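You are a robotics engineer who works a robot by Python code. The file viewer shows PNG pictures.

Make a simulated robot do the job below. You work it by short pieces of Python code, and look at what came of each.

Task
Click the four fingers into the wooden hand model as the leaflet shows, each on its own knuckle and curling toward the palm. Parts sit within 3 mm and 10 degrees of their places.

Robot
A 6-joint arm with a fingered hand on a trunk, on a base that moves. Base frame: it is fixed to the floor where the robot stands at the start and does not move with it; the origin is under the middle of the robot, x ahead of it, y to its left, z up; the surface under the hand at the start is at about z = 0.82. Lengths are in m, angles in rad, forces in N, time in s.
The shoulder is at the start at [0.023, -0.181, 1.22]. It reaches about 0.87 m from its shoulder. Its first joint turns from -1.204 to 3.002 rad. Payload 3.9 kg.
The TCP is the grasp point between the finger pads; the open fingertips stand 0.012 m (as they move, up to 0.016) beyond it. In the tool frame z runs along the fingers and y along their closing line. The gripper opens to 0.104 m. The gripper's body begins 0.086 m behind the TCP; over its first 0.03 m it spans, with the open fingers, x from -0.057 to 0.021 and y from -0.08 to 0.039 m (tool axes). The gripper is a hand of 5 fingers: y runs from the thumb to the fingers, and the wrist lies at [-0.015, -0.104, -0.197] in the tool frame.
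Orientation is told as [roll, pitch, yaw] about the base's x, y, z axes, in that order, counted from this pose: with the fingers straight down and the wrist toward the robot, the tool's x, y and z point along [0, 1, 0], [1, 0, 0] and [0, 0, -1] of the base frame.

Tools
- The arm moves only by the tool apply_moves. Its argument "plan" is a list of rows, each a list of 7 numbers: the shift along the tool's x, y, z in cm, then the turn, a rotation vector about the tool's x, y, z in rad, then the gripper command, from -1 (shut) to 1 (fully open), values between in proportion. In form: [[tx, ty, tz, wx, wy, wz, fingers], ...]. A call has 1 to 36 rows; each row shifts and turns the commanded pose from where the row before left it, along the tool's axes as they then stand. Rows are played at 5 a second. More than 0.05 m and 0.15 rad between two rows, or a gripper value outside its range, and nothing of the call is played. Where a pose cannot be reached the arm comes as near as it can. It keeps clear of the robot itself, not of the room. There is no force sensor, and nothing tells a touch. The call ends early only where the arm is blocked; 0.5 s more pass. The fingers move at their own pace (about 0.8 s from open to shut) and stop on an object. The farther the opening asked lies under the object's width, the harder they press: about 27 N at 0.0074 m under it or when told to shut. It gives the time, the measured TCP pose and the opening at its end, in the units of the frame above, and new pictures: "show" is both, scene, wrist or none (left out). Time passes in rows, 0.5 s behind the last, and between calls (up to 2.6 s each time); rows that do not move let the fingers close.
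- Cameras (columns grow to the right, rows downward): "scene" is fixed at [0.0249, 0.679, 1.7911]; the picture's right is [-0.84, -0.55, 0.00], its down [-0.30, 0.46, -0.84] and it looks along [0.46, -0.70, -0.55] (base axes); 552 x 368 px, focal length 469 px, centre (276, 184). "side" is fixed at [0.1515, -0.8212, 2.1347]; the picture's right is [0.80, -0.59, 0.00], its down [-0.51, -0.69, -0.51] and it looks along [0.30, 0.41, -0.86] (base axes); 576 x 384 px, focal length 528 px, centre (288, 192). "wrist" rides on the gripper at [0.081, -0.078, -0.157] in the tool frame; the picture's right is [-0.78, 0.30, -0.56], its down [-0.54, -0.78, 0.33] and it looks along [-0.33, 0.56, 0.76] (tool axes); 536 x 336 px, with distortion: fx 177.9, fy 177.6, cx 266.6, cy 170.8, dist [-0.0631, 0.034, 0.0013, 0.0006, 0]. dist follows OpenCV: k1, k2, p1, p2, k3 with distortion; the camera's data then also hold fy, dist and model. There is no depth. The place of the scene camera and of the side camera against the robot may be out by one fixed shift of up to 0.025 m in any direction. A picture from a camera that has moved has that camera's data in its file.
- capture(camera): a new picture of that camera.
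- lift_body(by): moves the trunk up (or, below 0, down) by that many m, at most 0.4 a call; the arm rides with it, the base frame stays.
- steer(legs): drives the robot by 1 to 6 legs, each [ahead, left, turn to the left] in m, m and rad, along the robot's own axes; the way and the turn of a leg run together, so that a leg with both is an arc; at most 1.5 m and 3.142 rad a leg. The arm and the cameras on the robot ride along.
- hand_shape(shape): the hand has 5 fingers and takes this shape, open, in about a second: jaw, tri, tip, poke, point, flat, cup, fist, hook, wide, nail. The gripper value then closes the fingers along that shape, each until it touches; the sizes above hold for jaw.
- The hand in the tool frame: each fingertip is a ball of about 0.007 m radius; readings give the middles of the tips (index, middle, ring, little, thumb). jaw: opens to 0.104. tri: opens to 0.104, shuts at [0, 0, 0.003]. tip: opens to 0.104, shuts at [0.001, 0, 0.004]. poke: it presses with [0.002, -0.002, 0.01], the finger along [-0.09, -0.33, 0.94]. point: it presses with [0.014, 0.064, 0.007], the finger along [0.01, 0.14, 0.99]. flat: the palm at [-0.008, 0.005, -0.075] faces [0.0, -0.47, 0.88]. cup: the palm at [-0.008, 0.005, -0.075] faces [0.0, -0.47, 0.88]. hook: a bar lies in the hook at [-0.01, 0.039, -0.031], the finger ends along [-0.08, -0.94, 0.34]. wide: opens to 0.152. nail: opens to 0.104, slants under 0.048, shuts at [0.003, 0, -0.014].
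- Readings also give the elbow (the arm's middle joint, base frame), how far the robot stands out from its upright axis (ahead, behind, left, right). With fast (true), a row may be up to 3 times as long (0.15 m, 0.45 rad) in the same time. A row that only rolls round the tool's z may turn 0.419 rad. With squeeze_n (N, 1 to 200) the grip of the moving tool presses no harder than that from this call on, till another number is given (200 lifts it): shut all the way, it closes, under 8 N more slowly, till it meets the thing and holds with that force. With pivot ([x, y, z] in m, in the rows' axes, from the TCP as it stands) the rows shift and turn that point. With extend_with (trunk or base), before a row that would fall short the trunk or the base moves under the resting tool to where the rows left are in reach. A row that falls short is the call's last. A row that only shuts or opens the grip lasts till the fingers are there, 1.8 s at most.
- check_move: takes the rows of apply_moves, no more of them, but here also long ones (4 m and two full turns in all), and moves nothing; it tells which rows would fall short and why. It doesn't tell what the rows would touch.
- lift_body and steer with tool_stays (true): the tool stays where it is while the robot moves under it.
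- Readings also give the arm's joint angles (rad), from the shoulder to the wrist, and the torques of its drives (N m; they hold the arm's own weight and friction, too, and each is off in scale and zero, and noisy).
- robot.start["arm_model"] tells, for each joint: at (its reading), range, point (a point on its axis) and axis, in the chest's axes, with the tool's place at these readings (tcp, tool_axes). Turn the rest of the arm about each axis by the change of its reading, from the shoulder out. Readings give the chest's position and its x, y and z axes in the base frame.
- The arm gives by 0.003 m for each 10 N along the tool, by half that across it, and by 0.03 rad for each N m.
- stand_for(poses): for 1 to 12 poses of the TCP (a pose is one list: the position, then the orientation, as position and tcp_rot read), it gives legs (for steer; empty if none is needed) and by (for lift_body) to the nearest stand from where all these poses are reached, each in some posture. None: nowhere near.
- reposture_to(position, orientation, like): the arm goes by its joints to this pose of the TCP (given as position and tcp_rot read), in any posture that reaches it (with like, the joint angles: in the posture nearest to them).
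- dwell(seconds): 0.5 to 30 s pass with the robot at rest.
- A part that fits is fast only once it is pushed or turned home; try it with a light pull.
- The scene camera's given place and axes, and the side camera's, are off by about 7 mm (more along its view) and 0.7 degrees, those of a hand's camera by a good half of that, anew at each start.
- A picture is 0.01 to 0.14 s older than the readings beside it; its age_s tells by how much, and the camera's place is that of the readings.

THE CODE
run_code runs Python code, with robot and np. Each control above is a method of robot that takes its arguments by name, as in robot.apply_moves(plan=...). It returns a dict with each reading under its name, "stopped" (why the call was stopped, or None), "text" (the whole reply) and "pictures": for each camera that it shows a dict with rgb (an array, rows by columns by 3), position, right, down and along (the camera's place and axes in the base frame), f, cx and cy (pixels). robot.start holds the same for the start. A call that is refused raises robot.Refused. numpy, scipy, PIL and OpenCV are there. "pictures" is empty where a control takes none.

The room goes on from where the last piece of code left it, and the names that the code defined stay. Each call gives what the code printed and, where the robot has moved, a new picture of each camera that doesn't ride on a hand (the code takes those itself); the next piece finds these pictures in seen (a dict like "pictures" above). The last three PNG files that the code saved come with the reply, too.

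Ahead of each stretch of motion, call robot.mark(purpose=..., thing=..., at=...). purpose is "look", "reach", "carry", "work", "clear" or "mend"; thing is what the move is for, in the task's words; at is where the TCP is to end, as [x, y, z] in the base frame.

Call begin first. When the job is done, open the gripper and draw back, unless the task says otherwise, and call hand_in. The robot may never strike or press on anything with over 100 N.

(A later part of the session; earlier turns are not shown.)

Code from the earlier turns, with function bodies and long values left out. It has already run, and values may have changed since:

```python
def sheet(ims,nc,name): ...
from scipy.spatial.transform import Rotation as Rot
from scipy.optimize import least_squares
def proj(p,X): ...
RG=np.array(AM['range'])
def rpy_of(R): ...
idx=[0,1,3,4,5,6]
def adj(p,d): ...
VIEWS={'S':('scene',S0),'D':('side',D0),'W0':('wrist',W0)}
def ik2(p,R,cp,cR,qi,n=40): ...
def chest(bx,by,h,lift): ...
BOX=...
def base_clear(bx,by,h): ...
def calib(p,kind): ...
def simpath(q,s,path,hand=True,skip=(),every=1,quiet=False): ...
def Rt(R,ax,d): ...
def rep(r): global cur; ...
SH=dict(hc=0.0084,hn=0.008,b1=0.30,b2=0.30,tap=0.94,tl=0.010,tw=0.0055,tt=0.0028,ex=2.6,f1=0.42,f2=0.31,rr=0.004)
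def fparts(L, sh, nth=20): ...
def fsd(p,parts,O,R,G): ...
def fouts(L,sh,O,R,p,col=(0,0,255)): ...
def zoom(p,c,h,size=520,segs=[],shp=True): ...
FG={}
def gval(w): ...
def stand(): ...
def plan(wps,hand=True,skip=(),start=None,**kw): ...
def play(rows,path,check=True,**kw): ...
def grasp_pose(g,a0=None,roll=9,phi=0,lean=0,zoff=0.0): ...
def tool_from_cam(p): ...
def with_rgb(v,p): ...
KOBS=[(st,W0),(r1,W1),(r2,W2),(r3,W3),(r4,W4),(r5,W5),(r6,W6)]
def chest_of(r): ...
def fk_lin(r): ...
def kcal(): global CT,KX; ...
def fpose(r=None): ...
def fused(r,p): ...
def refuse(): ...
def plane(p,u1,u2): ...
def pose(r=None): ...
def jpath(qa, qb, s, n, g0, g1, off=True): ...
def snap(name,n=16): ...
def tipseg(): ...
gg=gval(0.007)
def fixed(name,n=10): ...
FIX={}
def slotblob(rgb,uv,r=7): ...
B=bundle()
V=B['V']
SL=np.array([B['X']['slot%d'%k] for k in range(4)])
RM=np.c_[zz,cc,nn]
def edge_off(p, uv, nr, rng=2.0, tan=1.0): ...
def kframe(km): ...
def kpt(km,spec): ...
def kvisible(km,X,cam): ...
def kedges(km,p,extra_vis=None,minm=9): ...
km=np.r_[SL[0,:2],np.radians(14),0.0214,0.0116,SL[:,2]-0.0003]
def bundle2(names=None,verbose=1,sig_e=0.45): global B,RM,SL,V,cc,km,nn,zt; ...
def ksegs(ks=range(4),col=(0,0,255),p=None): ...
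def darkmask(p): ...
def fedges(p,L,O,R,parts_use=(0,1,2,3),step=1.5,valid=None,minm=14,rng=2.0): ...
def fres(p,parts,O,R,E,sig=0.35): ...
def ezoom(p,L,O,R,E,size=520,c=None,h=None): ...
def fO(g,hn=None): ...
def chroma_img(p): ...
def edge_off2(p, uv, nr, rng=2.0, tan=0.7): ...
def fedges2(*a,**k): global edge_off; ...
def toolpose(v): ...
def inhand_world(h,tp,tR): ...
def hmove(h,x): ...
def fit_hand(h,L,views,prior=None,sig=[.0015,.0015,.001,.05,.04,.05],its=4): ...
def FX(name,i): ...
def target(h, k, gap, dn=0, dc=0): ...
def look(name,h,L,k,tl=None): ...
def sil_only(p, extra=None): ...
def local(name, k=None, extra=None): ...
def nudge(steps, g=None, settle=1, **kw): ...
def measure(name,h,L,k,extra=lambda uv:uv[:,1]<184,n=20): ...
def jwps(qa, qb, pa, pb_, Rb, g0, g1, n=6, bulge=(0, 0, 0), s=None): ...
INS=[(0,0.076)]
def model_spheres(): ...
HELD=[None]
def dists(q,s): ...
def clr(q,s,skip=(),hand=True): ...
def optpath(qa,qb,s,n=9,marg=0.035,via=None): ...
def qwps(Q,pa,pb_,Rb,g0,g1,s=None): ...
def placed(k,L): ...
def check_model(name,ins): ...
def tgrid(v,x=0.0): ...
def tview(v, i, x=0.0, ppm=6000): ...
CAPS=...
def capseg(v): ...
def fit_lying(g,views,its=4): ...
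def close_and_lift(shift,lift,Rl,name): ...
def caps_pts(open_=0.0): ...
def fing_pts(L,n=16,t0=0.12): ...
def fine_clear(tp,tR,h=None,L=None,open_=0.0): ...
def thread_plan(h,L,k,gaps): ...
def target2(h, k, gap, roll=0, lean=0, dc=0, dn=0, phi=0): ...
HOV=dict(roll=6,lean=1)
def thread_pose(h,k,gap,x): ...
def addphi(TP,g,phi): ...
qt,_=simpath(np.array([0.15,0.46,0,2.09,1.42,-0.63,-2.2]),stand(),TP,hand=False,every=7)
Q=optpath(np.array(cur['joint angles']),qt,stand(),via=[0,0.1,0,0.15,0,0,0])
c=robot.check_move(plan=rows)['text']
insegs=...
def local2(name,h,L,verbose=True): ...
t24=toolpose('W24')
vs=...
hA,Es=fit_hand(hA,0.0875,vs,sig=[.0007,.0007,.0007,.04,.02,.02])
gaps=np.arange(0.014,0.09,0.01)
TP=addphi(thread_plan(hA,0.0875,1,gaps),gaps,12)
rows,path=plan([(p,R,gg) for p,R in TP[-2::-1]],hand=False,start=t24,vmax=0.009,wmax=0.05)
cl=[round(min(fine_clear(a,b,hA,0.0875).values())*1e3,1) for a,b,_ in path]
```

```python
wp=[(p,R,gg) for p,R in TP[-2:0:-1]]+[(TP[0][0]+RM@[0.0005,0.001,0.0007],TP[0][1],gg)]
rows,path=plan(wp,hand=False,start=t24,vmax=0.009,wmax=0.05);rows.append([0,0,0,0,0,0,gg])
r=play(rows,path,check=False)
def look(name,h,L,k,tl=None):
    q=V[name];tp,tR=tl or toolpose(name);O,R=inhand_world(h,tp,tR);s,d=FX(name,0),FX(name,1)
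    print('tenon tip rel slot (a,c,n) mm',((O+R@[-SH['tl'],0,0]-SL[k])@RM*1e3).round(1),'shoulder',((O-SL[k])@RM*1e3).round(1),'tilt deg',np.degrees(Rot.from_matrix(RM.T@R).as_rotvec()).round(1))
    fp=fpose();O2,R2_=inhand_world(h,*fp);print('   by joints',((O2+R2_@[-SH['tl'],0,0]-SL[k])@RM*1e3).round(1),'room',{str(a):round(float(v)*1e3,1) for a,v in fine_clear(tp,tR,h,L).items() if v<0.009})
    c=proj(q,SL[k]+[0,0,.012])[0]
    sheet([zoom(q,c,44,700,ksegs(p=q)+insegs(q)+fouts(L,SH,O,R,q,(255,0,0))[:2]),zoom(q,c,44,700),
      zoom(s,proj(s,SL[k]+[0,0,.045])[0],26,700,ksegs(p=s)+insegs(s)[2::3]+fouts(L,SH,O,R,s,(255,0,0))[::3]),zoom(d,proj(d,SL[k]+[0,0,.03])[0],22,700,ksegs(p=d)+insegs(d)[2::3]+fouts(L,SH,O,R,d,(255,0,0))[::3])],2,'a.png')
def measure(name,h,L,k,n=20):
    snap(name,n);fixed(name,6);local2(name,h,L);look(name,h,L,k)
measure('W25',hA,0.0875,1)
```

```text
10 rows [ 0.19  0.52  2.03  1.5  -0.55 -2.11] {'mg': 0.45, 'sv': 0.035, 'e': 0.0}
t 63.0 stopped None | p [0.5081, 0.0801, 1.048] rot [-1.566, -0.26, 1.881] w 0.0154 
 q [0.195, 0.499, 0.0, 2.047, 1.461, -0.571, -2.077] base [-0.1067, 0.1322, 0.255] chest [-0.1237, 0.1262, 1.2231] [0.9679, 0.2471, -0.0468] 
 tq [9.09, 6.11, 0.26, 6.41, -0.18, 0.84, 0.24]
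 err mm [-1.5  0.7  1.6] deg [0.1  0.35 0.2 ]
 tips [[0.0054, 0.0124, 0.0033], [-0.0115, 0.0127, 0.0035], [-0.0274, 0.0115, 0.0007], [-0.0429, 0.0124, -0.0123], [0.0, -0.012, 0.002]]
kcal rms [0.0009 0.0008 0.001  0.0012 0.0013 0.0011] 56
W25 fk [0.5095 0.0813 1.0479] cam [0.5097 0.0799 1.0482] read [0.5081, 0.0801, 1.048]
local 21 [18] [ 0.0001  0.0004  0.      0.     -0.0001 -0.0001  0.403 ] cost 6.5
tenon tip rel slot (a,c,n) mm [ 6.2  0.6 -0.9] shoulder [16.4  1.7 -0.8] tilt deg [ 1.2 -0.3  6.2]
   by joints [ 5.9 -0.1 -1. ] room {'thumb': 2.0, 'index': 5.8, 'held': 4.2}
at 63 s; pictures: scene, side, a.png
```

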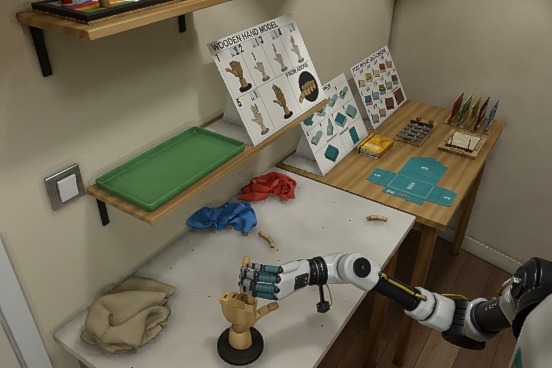

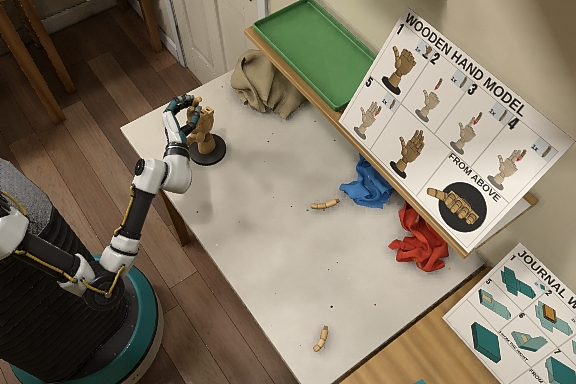

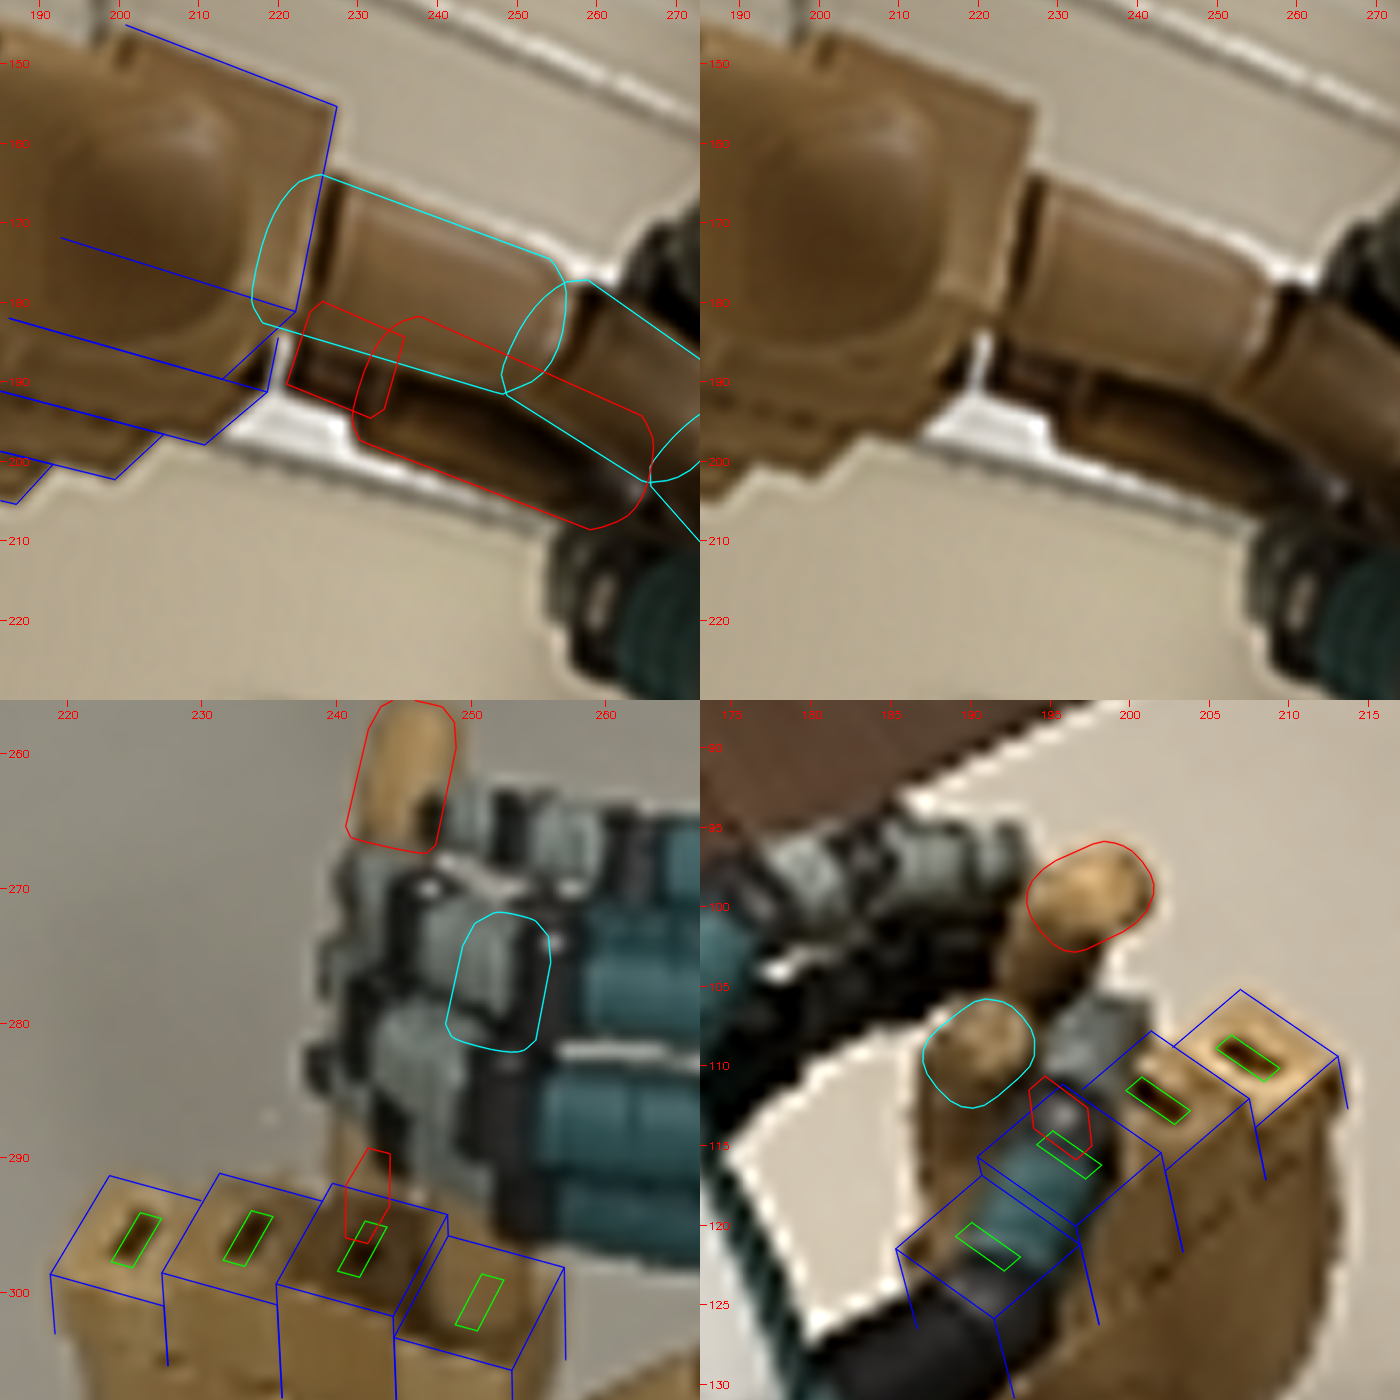

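```python
t25=toolpose('W25')
vs=[(V['W25'],t25,(0,1),lambda P:(P[:,1]>190+0.38*(P[:,0]-222)-3)&(P[:,0]<254)),(FX('W25',0),t25,(3,),lambda P:(P[:,1]<262)|((P[:,0]<244)&(P[:,1]<266))),(FX('W25',0),t25,(1,),lambda P:(P[:,0]<241)&(P[:,1]>287.5)&(P[:,1]<291.5)),(FX('W25',1),t25,(3,),lambda P:P[:,0]>196)]
hA2,Es=fit_hand(hA,0.0875,vs,sig=[.0005,.0005,.0008,.02,.006,.006])
sheet([ezoom(p,0.0875,*inhand_world(hA2,*tl),E,400,c,h_) for (p,tl,_,_),E,c,h_ in zip(vs,Es,[(240,196),(245,262),(243,290),(197,100)],[26,10,10,10])],4,'b.png')
O,R=inhand_world(hA2,*t25);print(((O+R@[-SH['tl'],0,0]-SL[1])@RM*1e3).round(1))
```

```text
dx [-0.0001 -0.0008 -0.0009 -0.0106 -0.0004 -0.005  -0.0249] 
 sd [0.0002 0.0002 0.0003 0.0223 0.0044 0.0044 0.1871] cost 16.4/70 
 tenon tip [ 0.0465 -0.006   0.0034] base [ 0.0363 -0.0044  0.0034] a [-0.9879  0.1548 -0.0058] n [-0.011  -0.033   0.9994]
[ 6.   1.7 -1.6]
at 63 s; pictures: b.png
```

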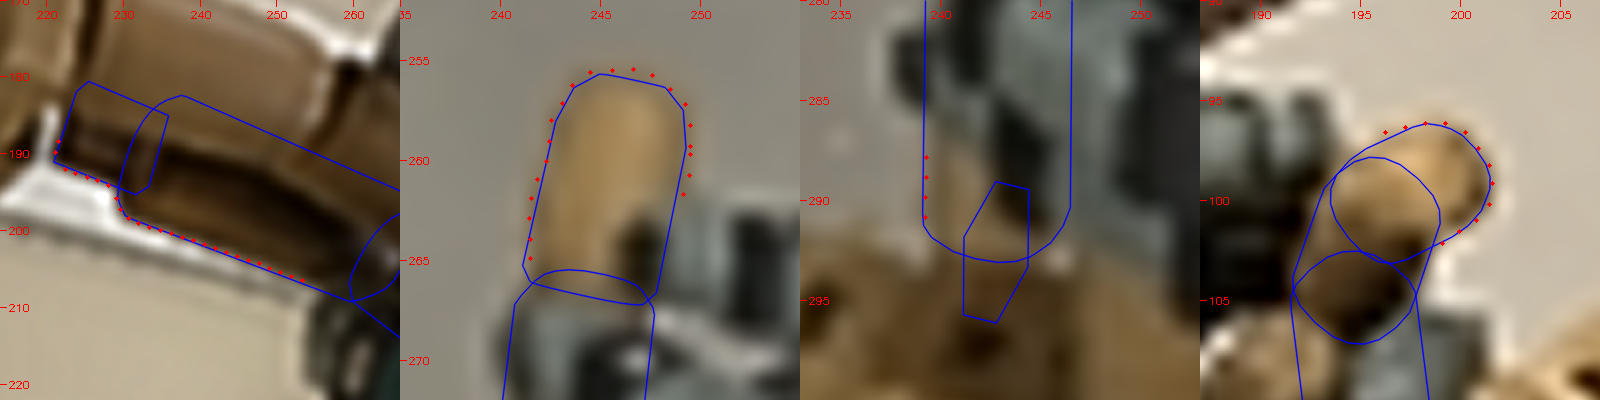

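```python
hA=(hA2[0]+[0,0.0004,0.0001],hA2[1])
robot.mark(purpose='work',thing='middle finger into its knuckle',at=[float(v) for v in target(hA,1,0)[0]])
wp=[(*target2(hA,1,0.0125,roll=5.5,lean=0.5,dc=0.0001),gg),(*target2(hA,1,0.0095,roll=5,dc=0.0001),gg),(*target2(hA,1,0.007,roll=4,dc=0.0001),gg)]
rows,path=plan(wp,hand=False,start=t25,vmax=0.0025,wmax=0.03,ease=False);rows.append([0,0,0,0,0,0,gg])
r=play(rows,path,check=False)
measure('W26',hA,0.0875,1)
```

```text
4 rows [ 0.18  0.47  2.05  1.39 -0.57 -2.08] {'mg': 0.47, 'sv': 0.039, 'e': 0.0001}
t 64.6 stopped None | p [0.5111, 0.0817, 1.0373] rot [-1.569, -0.222, 1.85] w 0.0138 
 q [0.185, 0.445, 0.0, 2.047, 1.367, -0.586, -2.08] base [-0.1066, 0.1322, 0.255] chest [-0.1233, 0.126, 1.2232] [0.9679, 0.247, -0.047] 
 tq [9.97, 4.79, 0.01, 6.81, 0.03, 0.73, 0.29]
 err mm [ 1.  -0.2 -2.1] deg [-0.01 -0.08 -0.13]
 tips [[0.0055, 0.0115, 0.0027], [-0.0109, 0.01, 0.0025], [-0.0274, 0.0115, 0.0007], [-0.0429, 0.0108, -0.0117], [-0.0001, -0.0107, 0.0021]]
kcal rms [0.0009 0.0008 0.001  0.0012 0.0013 0.0011] 58
W26 fk [0.5113 0.0835 1.0369] cam [0.5112 0.0824 1.0367] read [0.5111, 0.0817, 1.0373]
local 20 [12] [ 0.0002  0.0003  0.0001  0.     -0.0002 -0.0001  0.6813] cost 5.0
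tenon tip rel slot (a,c,n) mm [-5.   1.1  1. ] shoulder [5.2 1.8 1. ] tilt deg [-0.1  0.1  4. ]
   by joints [-5.3  0.6  0.9] room {'thumb': 5.4, 'index': 6.2, 'middle': 8.8, 'ring': 8.2, 'held': 5.8}
at 65 s; pictures: scene, side, a.png
```

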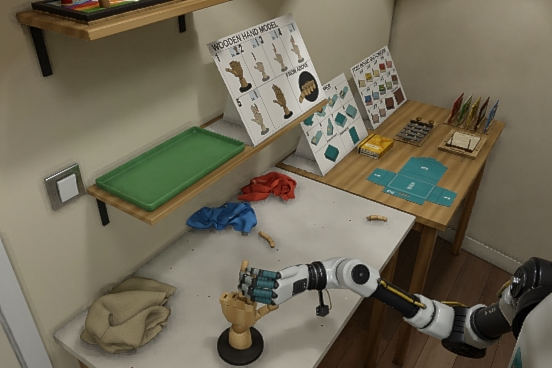

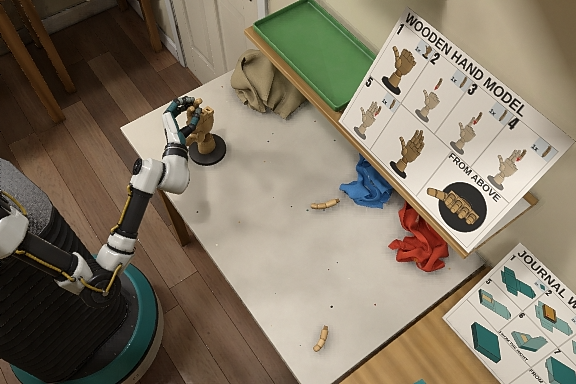

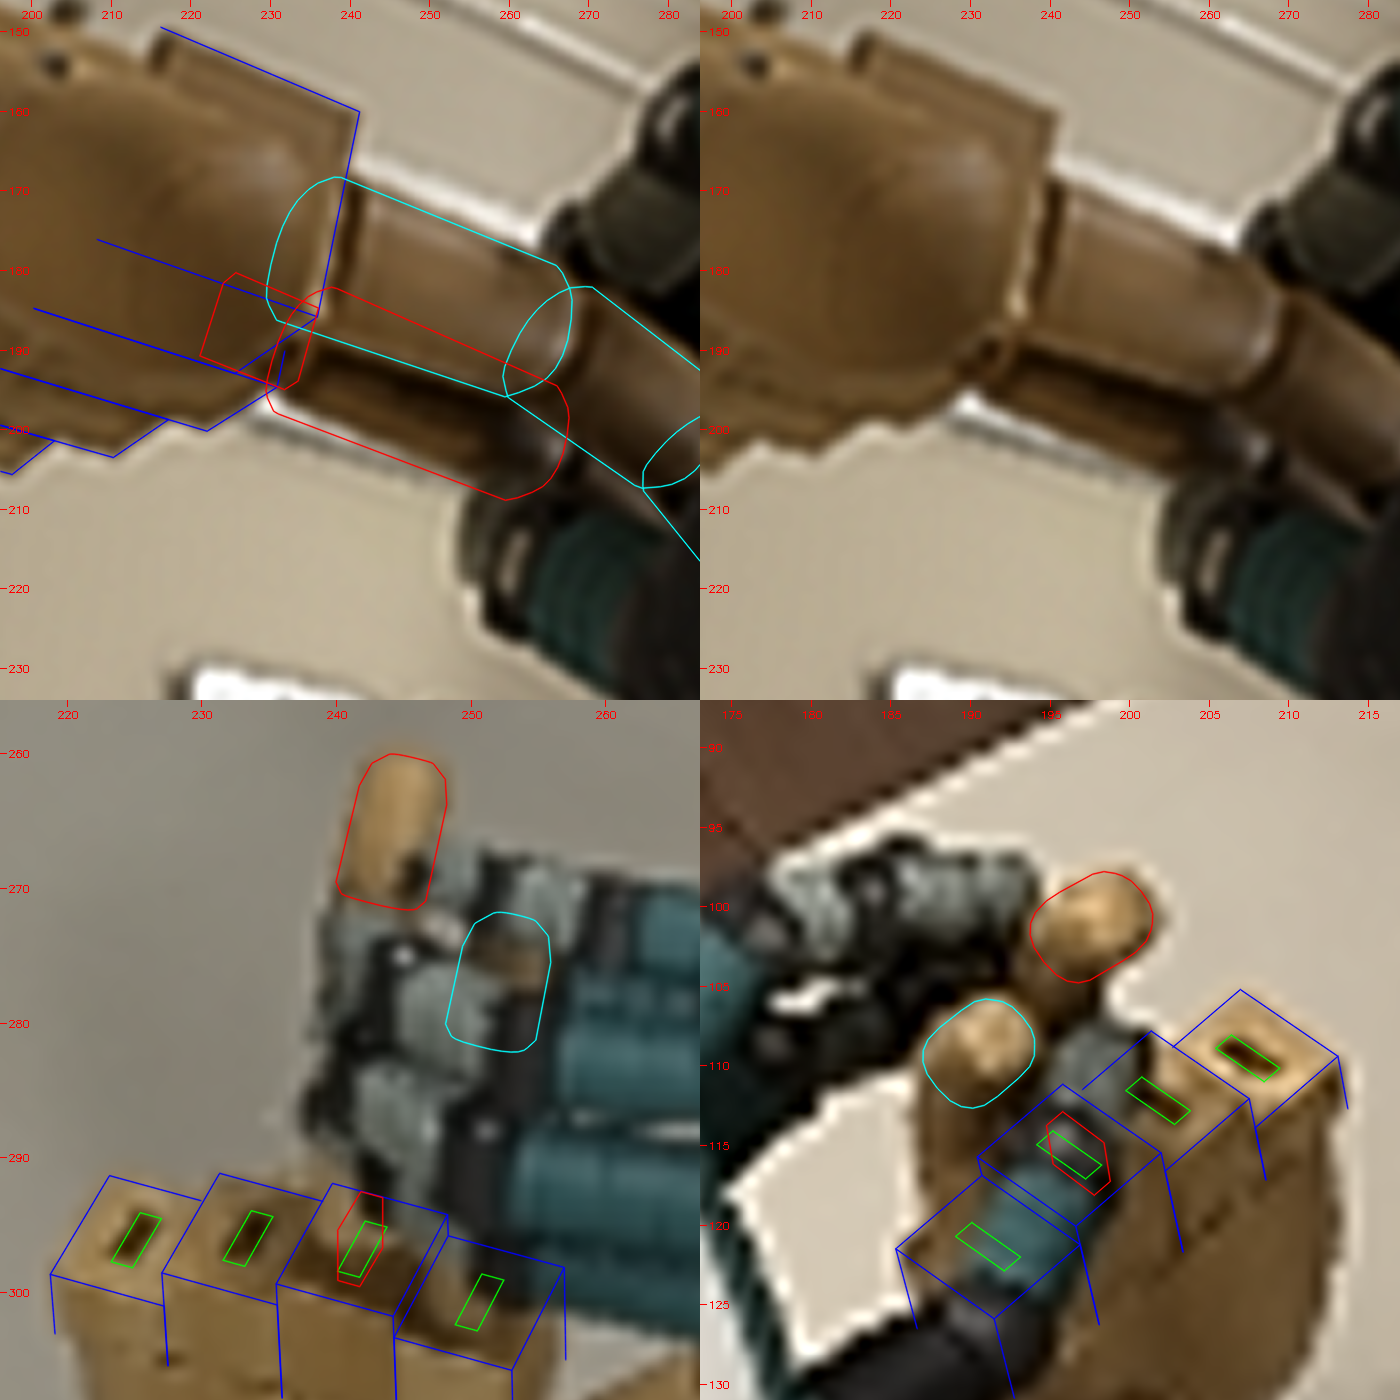

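```python
t26=toolpose('W26')
wp=[(*target2(hA,1,0.003,roll=1.5,dc=-0.0003,dn=0.0),gg),(*target2(hA,1,0.0,dc=-0.0003,dn=0.0),gg),(*target2(hA,1,-0.0078,dc=-0.0001,dn=0.0003),gg)]
rows,path=plan(wp,hand=False,start=t26,vmax=0.0026,wmax=0.03,ease=False);rows.append([0,0,0,0,0,0,gg])
r=play(rows,path,check=False)
measure('W27',hA,0.0875,1)
```

```text
6 rows [ 0.17  0.44  2.04  1.35 -0.61 -2.13] {'mg': 0.46, 'sv': 0.042, 'e': 0.0001}
t 66.2 stopped None | p [0.5079, 0.0863, 1.031] rot [-1.573, -0.155, 1.85] w 0.0115 
 q [0.187, 0.415, 0.0, 2.049, 1.307, -0.634, -2.108] base [-0.1067, 0.1322, 0.255] chest [-0.1248, 0.1247, 1.2232] [0.9679, 0.2471, -0.0458] 
 tq [4.1, 5.21, -0.11, 2.77, 0.11, -0.86, 0.54]
 err mm [-0.9 -0.4  6.5] deg [ 0.19 -0.43 -0.14]
 tips [[0.0063, 0.0102, 0.0031], [-0.0126, 0.0111, 0.0016], [-0.0269, 0.0114, 0.0005], [-0.0429, 0.0108, -0.0117], [-0.0022, -0.0107, 0.002]]
kcal rms [0.0009 0.0008 0.0009 0.0012 0.0012 0.0011] 60
W27 fk [0.5089 0.0868 1.0309] cam [0.5084 0.0873 1.0303] read [0.5079, 0.0863, 1.031]
local 19 [8] [-0.0003  0.0001  0.0001 -0.0001  0.0001 -0.0003  0.5948] cost 2.3
tenon tip rel slot (a,c,n) mm [-12.   -0.1  -0.1] shoulder [-1.7 -0.1 -0.2] tilt deg [-0.1  0.4  0.1]
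   by joints [-11.6  -0.   -0.3] room {'thumb': 2.7, 'index': 6.6, 'ring': 7.8, 'held': 4.5}
at 66 s; pictures: scene, side, a.png
```

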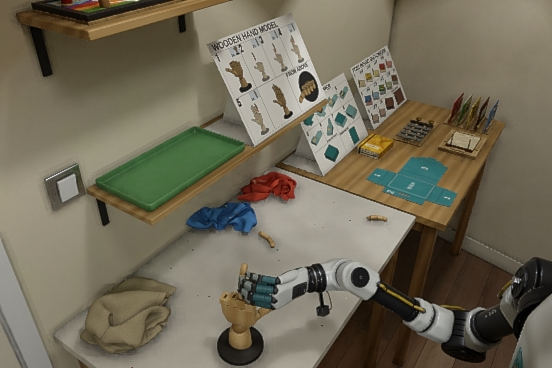

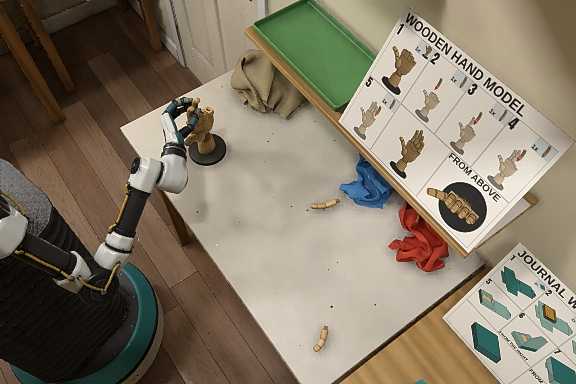

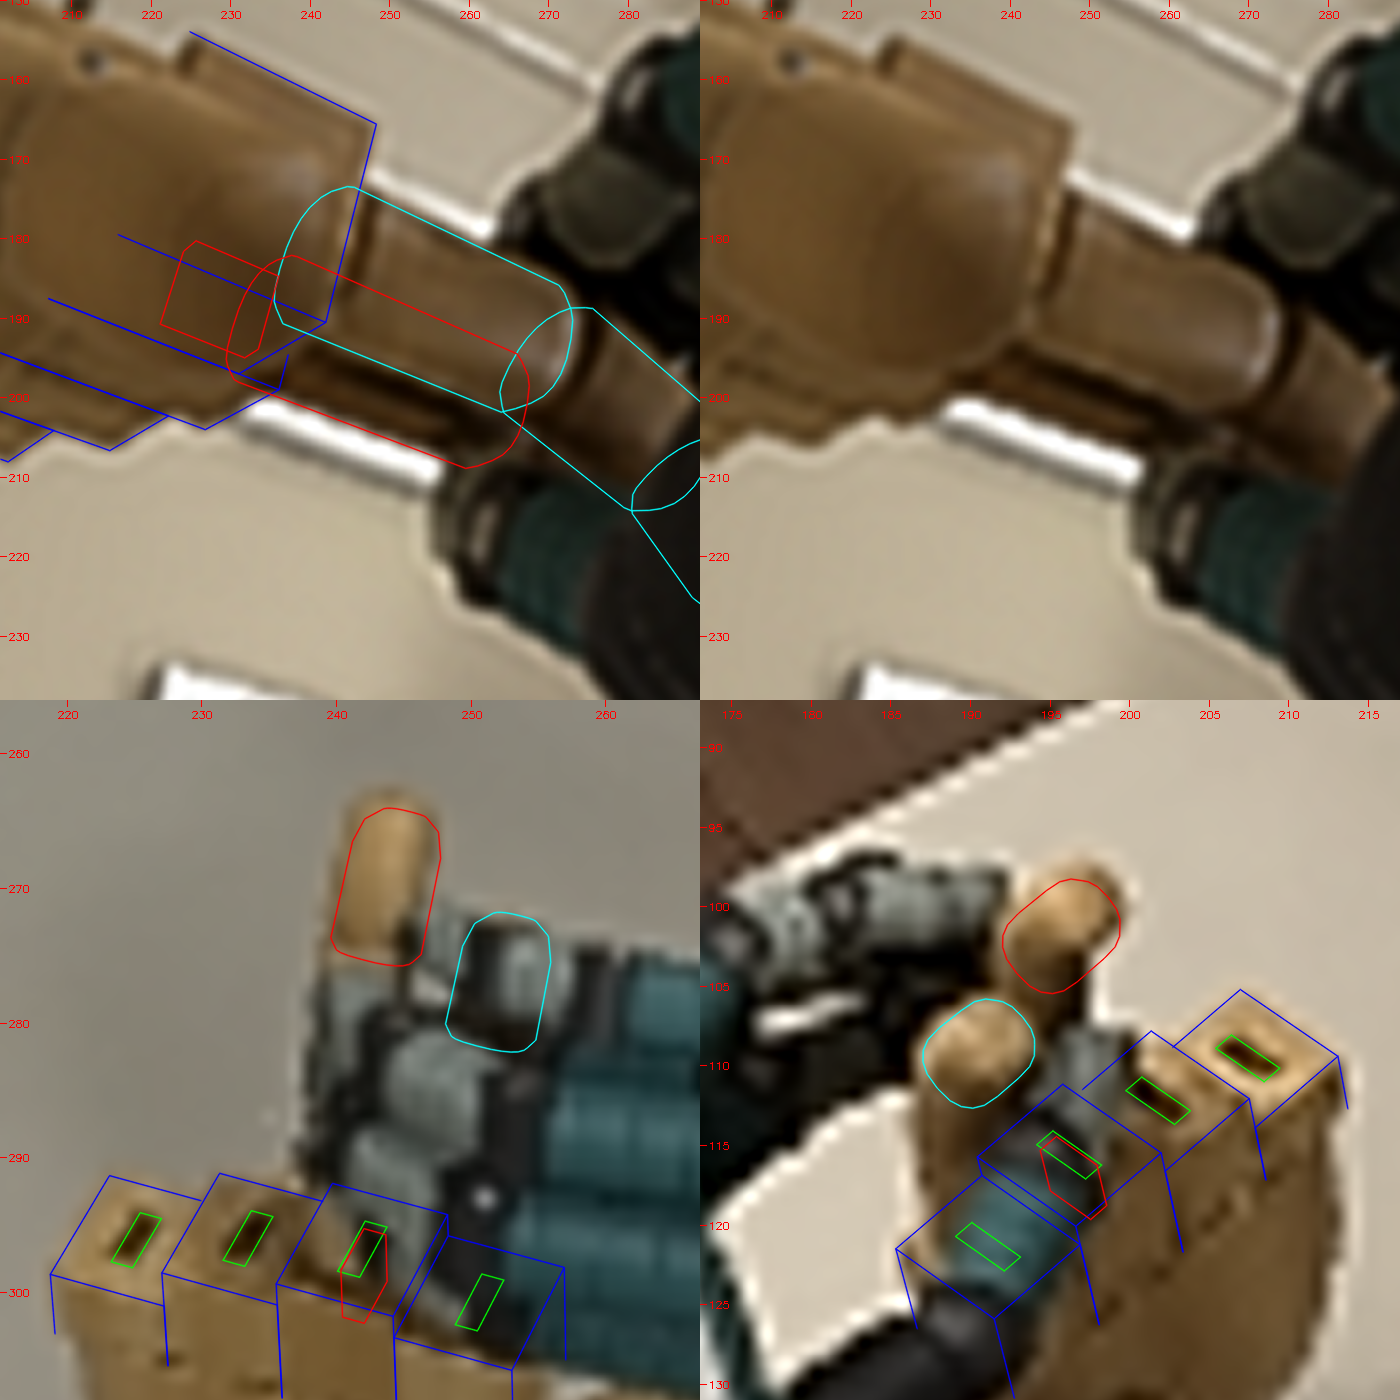

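```python
import inspect
robot.mark(purpose='work',thing='middle finger',at=[float(v) for v in pose()[0]+[0,0,0.003]])
r=nudge([(3,0,0),(3,0,0),(3.5,0,0)])
print(r['fingertips'],r['joint torques'])
measure('W28',hA,0.0875,1)
```

```text
t 67.2 stopped None | p [0.5085, 0.087, 1.0325] rot [-1.561, -0.153, 1.846] w 0.0115 
 q [0.19, 0.415, 0.0, 2.061, 1.276, -0.648, -2.07] base [-0.1067, 0.1322, 0.255] chest [-0.1234, 0.1243, 1.2229] [0.9679, 0.247, -0.0472] 
 tq [11.45, 4.34, 0.16, 8.29, 0.14, 1.23, 0.28]
[[0.0063, 0.0102, 0.0031], [-0.0107, 0.0118, 0.0018], [-0.0271, 0.0111, 0.0008], [-0.0429, 0.0108, -0.0117], [-0.0007, -0.0112, 0.0019]] [11.45, 4.34, 0.16, 8.29, 0.14, 1.23, 0.28]
kcal rms [0.0008 0.0008 0.0009 0.0012 0.0012 0.0011] 62
W28 fk [0.509  0.0861 1.0324] cam [0.5087 0.0864 1.0328] read [0.5085, 0.087, 1.0325]
local 19 [9] [ 0.0002 -0.0001  0.0004 -0.0003 -0.0004 -0.0002  0.6792] cost 4.1
tenon tip rel slot (a,c,n) mm [-9.7  0.3 -0.9] shoulder [ 0.6  0.3 -0.9] tilt deg [-0.1 -0.3 -0.1]
   by joints [-10.1   0.9  -1. ] room {'thumb': 2.2, 'index': 6.8, 'ring': 8.8, 'held': 3.9}
at 67 s; pictures: scene, side, a.png
```

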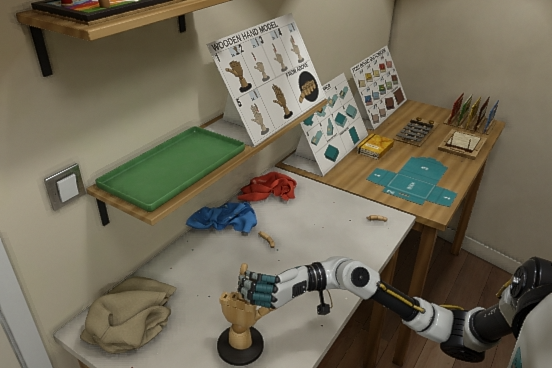

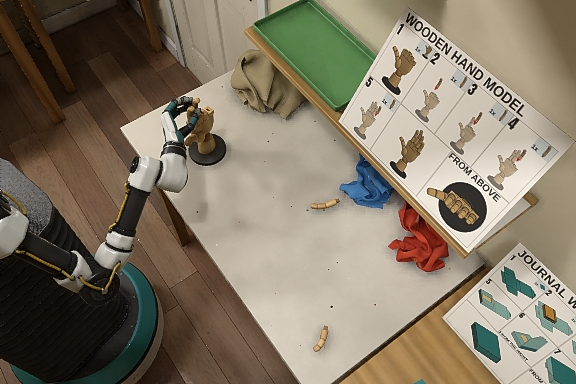

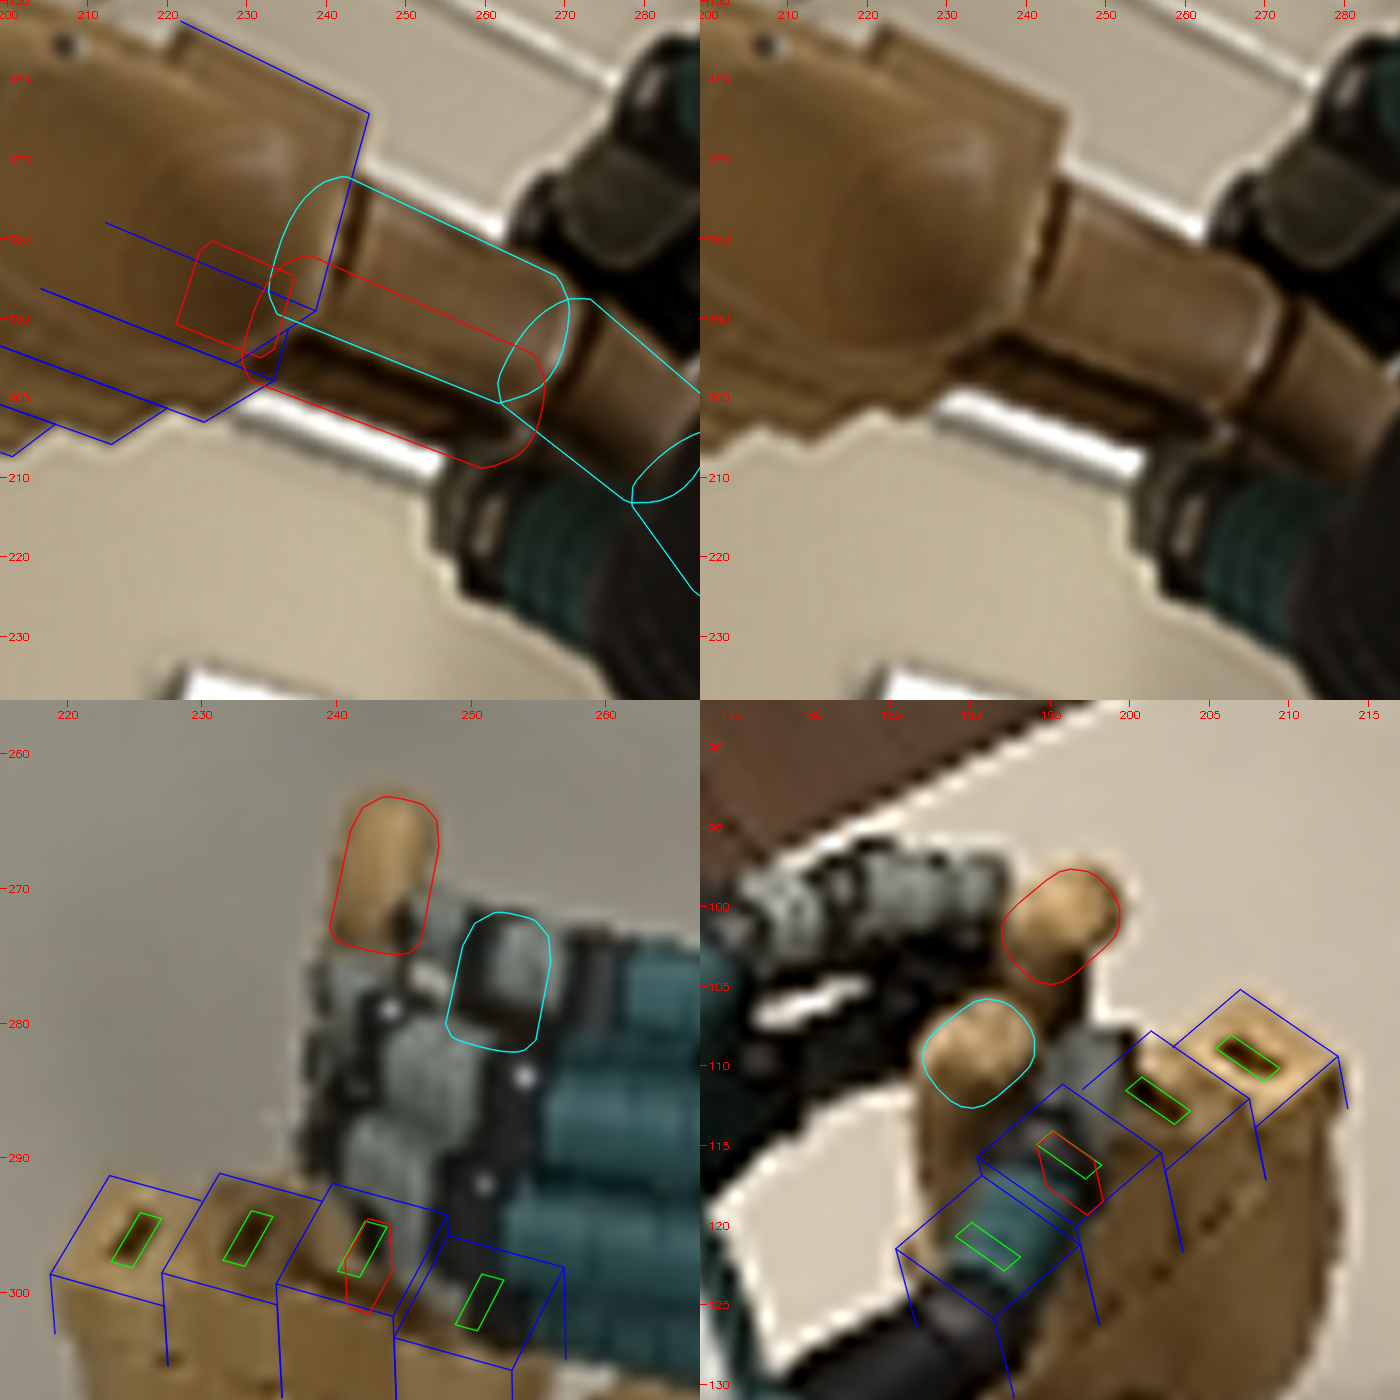

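```python
print(list(V.keys()),list(FIX.keys()))
fixed('X28',16)
s,d=FX('X28',0),FX('X28',1)
gC,Es=fit_lying([0.7225,-0.2865,2.94,0.076],[(s,(1,2,3),None),(d,(1,2,3),None)])
ims=[]
for p in (s,d):
    c=proj(p,fO(gC)[0]+fO(gC)[1]@[0.033,0.005,0])[0]
    ims+=[zoom(p,c,22,600),zoom(p,c,22,600,fouts(0.076,SH,*fO(gC),p,(255,0,0)))]
sheet(ims,2,'a.png')
```

```text
['S', 'D', 'W0', 'W1', 'W2', 'W3', 'W4', 'W6', 'W5', 'W7', 'W8', 'W9', 'W10', 'W11', 'W12', 'W13', 'W14', 'W15', 'W16', 'W17', 'W18', 'W19', 'W20', 'W21', 'W22a', 'W22b', 'W23', 'W24', 'W25', 'W26', 'W27', 'W28'] ['W11', 'W12', 'W13', 'W14', 'W15', 'W16', 'W17', 'W18', 'W19', 'W23', 'W24', 'W25', 'W26', 'W27', 'W28']
[ 0.7232 -0.2869  2.9446  0.076 ]
at 67 s; pictures: a.png
```

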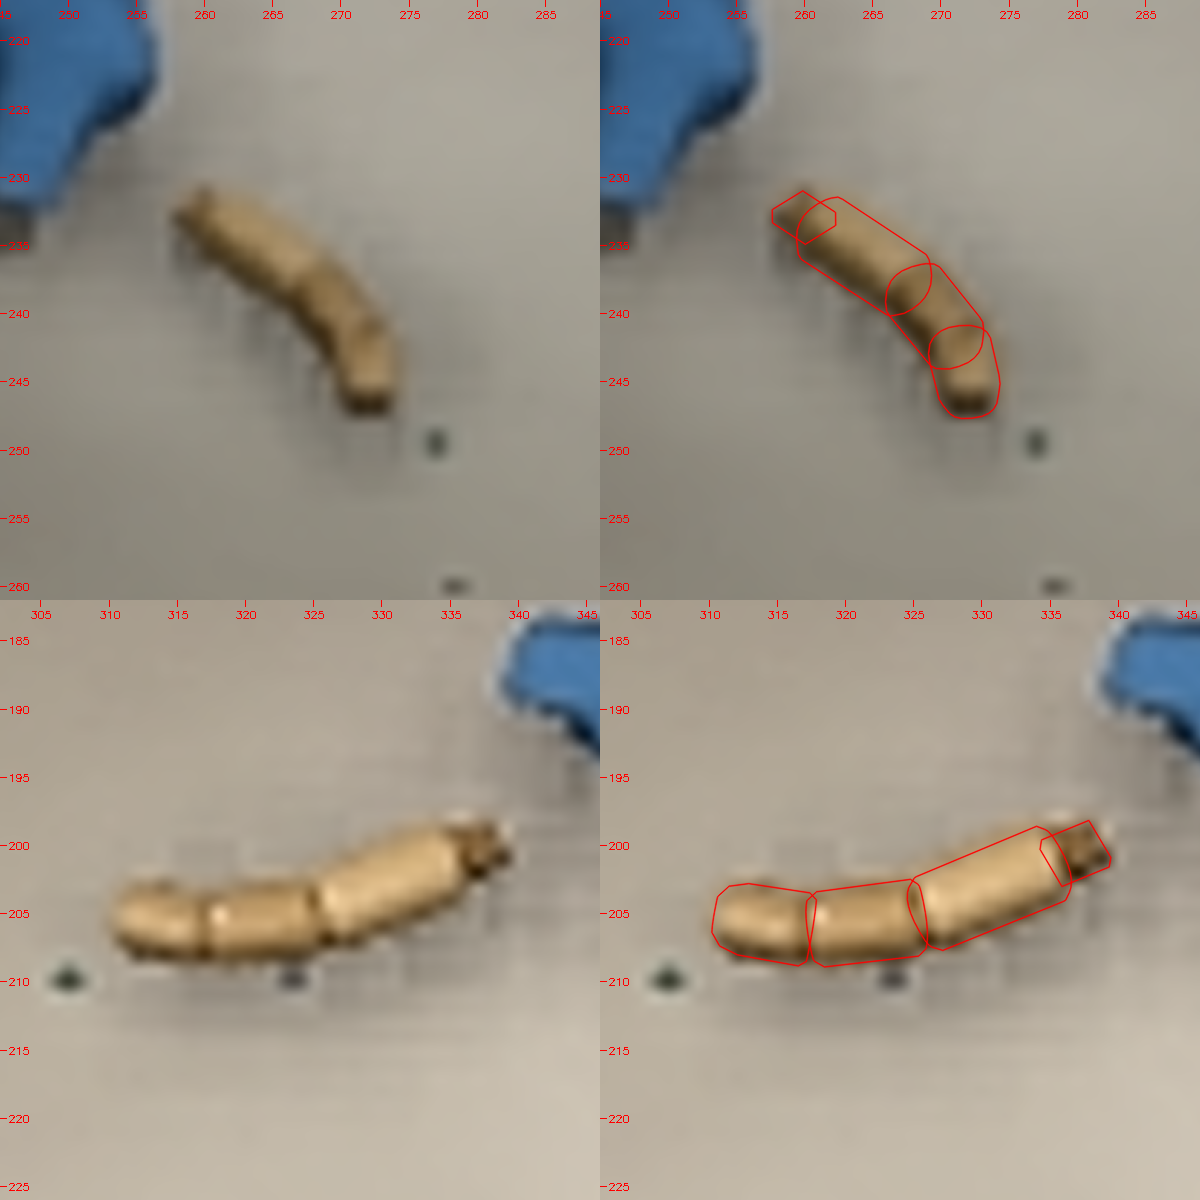

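```python
FG['C']=gC.copy()
print(CAPS)
INS[:]=[(0,0.076),(1,0.0875)];MS=model_spheres()
tp,tR=toolpose('W28');print('tool axes in (a,c,n)\n',(RM.T@tR).round(3),'tcp rel slot1',((tp-SL[1])@RM).round(4))
print('hA',hA)
for op in (0.012,0.017,0.022):
  print('open',op)
  for dn,da,dc,ty in [(0,0,0,0),(0.01,0.002,0,0),(0.02,0.004,0,1),(0.035,0.008,0,3),(0.05,0.012,0,5),(0.07,0.014,0,7)]:
    c=fine_clear(tp+RM@[da,dc,-dn],Rt(tR,'y',ty),open_=op);print(' ',dn,{str(a):round(float(v)*1e3,1) for a,v in c.items() if v<0.02})
```

```text
{'thumb': [(0, -0.012, 0.002, 0.007), (0, -0.0195, -0.016, 0.008), (0, -0.031, -0.048, 0.01), (0.003, -0.03, -0.08, 0.014)], 'index': [(0.006, 0.011, 0.004, 0.007), (0.007, 0.023, -0.009, 0.0075), (0.009, 0.032, -0.033, 0.0085), (0.011, 0.028, -0.078, 0.009)], 'middle': [(-0.011, 0.011, 0.004, 0.007), (-0.011, 0.024, -0.007, 0.0075), (-0.011, 0.036, -0.031, 0.0085), (-0.009, 0.031, -0.078, 0.009)], 'ring': [(-0.028, 0.007, 0, 0.007), (-0.028, 0.02, -0.011, 0.0075), (-0.029, 0.033, -0.034, 0.0085), (-0.028, 0.029, -0.078, 0.009)], 'little': [(-0.0435, 0.0094, -0.0127, 0.007), (-0.044, 0.02, -0.022, 0.007), (-0.046, 0.029, -0.042, 0.0075), (-0.047, 0.025, -0.08, 0.008)]}
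tool axes in (a,c,n)
 [[-0.988  0.153 -0.011]
 [-0.152 -0.988 -0.032]
 [-0.015 -0.03   0.999]] tcp rel slot1 [ 0.0371  0.002  -0.0039]
hA (array([ 0.0363, -0.004 ,  0.0035]), array([[-0.9879, -0.1546, -0.011 ],
       [ 0.1548, -0.9874, -0.033 ],
       [-0.0058, -0.0343,  0.9994]]))
open 0.012
  0 {'thumb': 10.4, 'index': 6.6, 'middle': 7.6, 'ring': 6.6, 'little': 18.1}
  0.01 {'thumb': 9.0, 'index': 9.0, 'middle': 10.4, 'ring': 11.2}
  0.02 {'thumb': 6.6, 'index': 9.1, 'middle': 11.9, 'ring': 14.2}
  0.035 {'thumb': 10.2, 'index': 14.3, 'middle': 16.3}
  0.05 {}
  0.07 {}
open 0.017
  0 {'thumb': 15.3, 'index': 11.5, 'middle': 12.5, 'ring': 11.4}
  0.01 {'thumb': 13.7, 'index': 13.6, 'middle': 15.0, 'ring': 15.4}
  0.02 {'thumb': 11.6, 'index': 14.1, 'middle': 16.7, 'ring': 18.5}
  0.035 {'thumb': 13.8, 'index': 18.7}
  0.05 {}
  0.07 {}
open 0.022
  0 {'index': 16.4, 'middle': 17.5, 'ring': 16.3}
  0.01 {'thumb': 18.4, 'index': 18.3, 'middle': 19.7, 'ring': 19.8}
  0.02 {'thumb': 16.4, 'index': 19.0}
  0.035 {'thumb': 17.7}
  0.05 {}
  0.07 {}
at 67 s; pictures: none, as the robot has not moved
```

```python
HELD[0]=None
print(RG,BOX)
gp,gR=grasp_pose(FG['C'],a0=0.42*0.076,roll=9,phi=0);print(gp,np.degrees(rpy_of(gR)))
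q0=np.array([0.70,0.40,0,0.96,-0.34,-1.79,1.98])
for s in [(0.07,0.10,0.3,0),(0.07,0.06,0.3,0),(0.05,0.10,0.25,0),(0.05,0.13,0.25,0),(0.08,0.13,0.25,0),(0.03,0.05,0.25,0),(0.07,0.0,0.25,0),(0.07,0.16,0.25,0)]:
    q,e,P,sv=ik2(gp,gR,*chest(*s),q0);c=clr(q,s)
    print(s,q[idx].round(2),'e %.4f sv %.3f'%(e,sv),{k:round(float(v),3) for k,v in c.items() if v<0.06},'base',round(base_clear(*s[:3]),3))
```

```text
[[-1.1519  2.9671]
 [-0.4014  2.5656]
 [ 0.      0.    ]
 [ 0.0349  2.5133]
 [-2.8623  2.8623]
 [-2.0071  2.0071]
 [-3.002   3.002 ]] {'table': ([0.345, -1.6, 0.72], [0.95, 0.335, 0.821]), 'shelf': ([0.716, -0.68, 1.144], [0.96, 0.145, 1.17]), 'leaf': ([0.722, -0.68, 1.16], [0.96, -0.25, 1.45]), 'wall': ([0.945, -2, 0], [1.2, 2, 3])}
[ 0.6919 -0.2806  0.8324] [   0.        0.     -110.2876]
(0.07, 0.1, 0.3, 0) [-0.31  0.66  0.03  1.01 -2.01  2.8 ] e 0.1085 sv 0.035 {'table': -0.002} base 0.057
(0.07, 0.06, 0.3, 0) [-0.3   0.73  0.03  1.05 -2.01  2.84] e 0.1001 sv 0.037 {'table': -0.002} base 0.059
(0.05, 0.1, 0.25, 0) [-0.35  0.74  0.03  1.11 -2.01  2.71] e 0.1530 sv 0.038 {'table': -0.002} base 0.075
(0.05, 0.13, 0.25, 0) [-0.35  0.68  0.03  1.06 -2.01  2.71] e 0.1776 sv 0.037 {'table': -0.002} base 0.062
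(0.08, 0.13, 0.25, 0) [-0.32  0.66  0.03  1.   -2.01  2.76] e 0.1144 sv 0.035 {'table': -0.002} base 0.034
(0.03, 0.05, 0.25, 0) [-0.37  0.83  0.03  1.2  -2.01  2.72] e 0.1702 sv 0.041 {'table': -0.002} base 0.104
(0.07, 0.0, 0.25, 0) [-0.31  0.92  0.03  1.17 -2.01  2.87] e 0.1037 sv 0.041 {'table': -0.002} base 0.064
(0.07, 0.16, 0.25, 0) [-0.29  0.58  0.03  0.86 -2.01  2.83] e 0.1901 sv 0.037 {'table': -0.002} base 0.032
at 67 s; pictures: none, as the robot has not moved
```

```python
rng=np.random.default_rng(0)
def sols(p,R,s,n=40):
    out=[]
    for i in range(n):
        qi=rng.uniform(RG[:,0],RG[:,1]);q,e,P,sv=ik2(p,R,*chest(*s),qi,60)
        if e<0.001 and not any(np.abs(q-o[0]).max()<0.05 for o in out): out.append((q,sv))
    return out
for s in [(0.07,0.10,0.3,0),(0.07,0.0,0.3,0),(0.07,0.0,0.,0),(0.07,-0.1,0.3,0),(0.07,0.10,0.,0)]:
    for q,sv in sols(gp,gR,s):
        c=clr(q,s);print(s,q[idx].round(2),'sv %.3f'%sv,{k:round(float(v),3) for k,v in c.items() if v<0.06})
print([ (k['time'],k['position'],k['tcp_rot'],k['joint angles'],k['robot x, y, heading'],k['chest position']) for k,_ in KOBS if k['position'][1]<-0.25][-4:])
```

```text
[(7.4, [0.6485, -0.2778, 0.899], [0.516, 0.227, -1.955], [0.276, 0.614, 0.0, 1.735, -0.017, -1.885, 2.351], [0.0715, 0.1056, 0.294], [0.0555, 0.0948, 1.2232]), (8.9, [0.6883, -0.2787, 0.8587], [0.135, 0.0, -1.962], [0.717, 0.412, 0.0, 1.007, -0.339, -1.859, 1.936], [0.0714, 0.1055, 0.294], [0.0563, 0.0971, 1.2223]), (9.9, [0.6909, -0.2772, 0.8368], [0.144, 0.001, -1.963], [0.703, 0.398, 0.0, 0.956, -0.339, -1.794, 1.976], [0.0715, 0.1055, 0.294], [0.0566, 0.0972, 1.2223]), (11.9, [0.6906, -0.2779, 0.8345], [0.145, 0.001, -1.963], [0.703, 0.4, 0.0, 0.958, -0.339, -1.794, 1.976], [0.0715, 0.1055, 0.294], [0.0563, 0.0973, 1.2223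])]
at 67 s; pictures: none, as the robot has not moved
```

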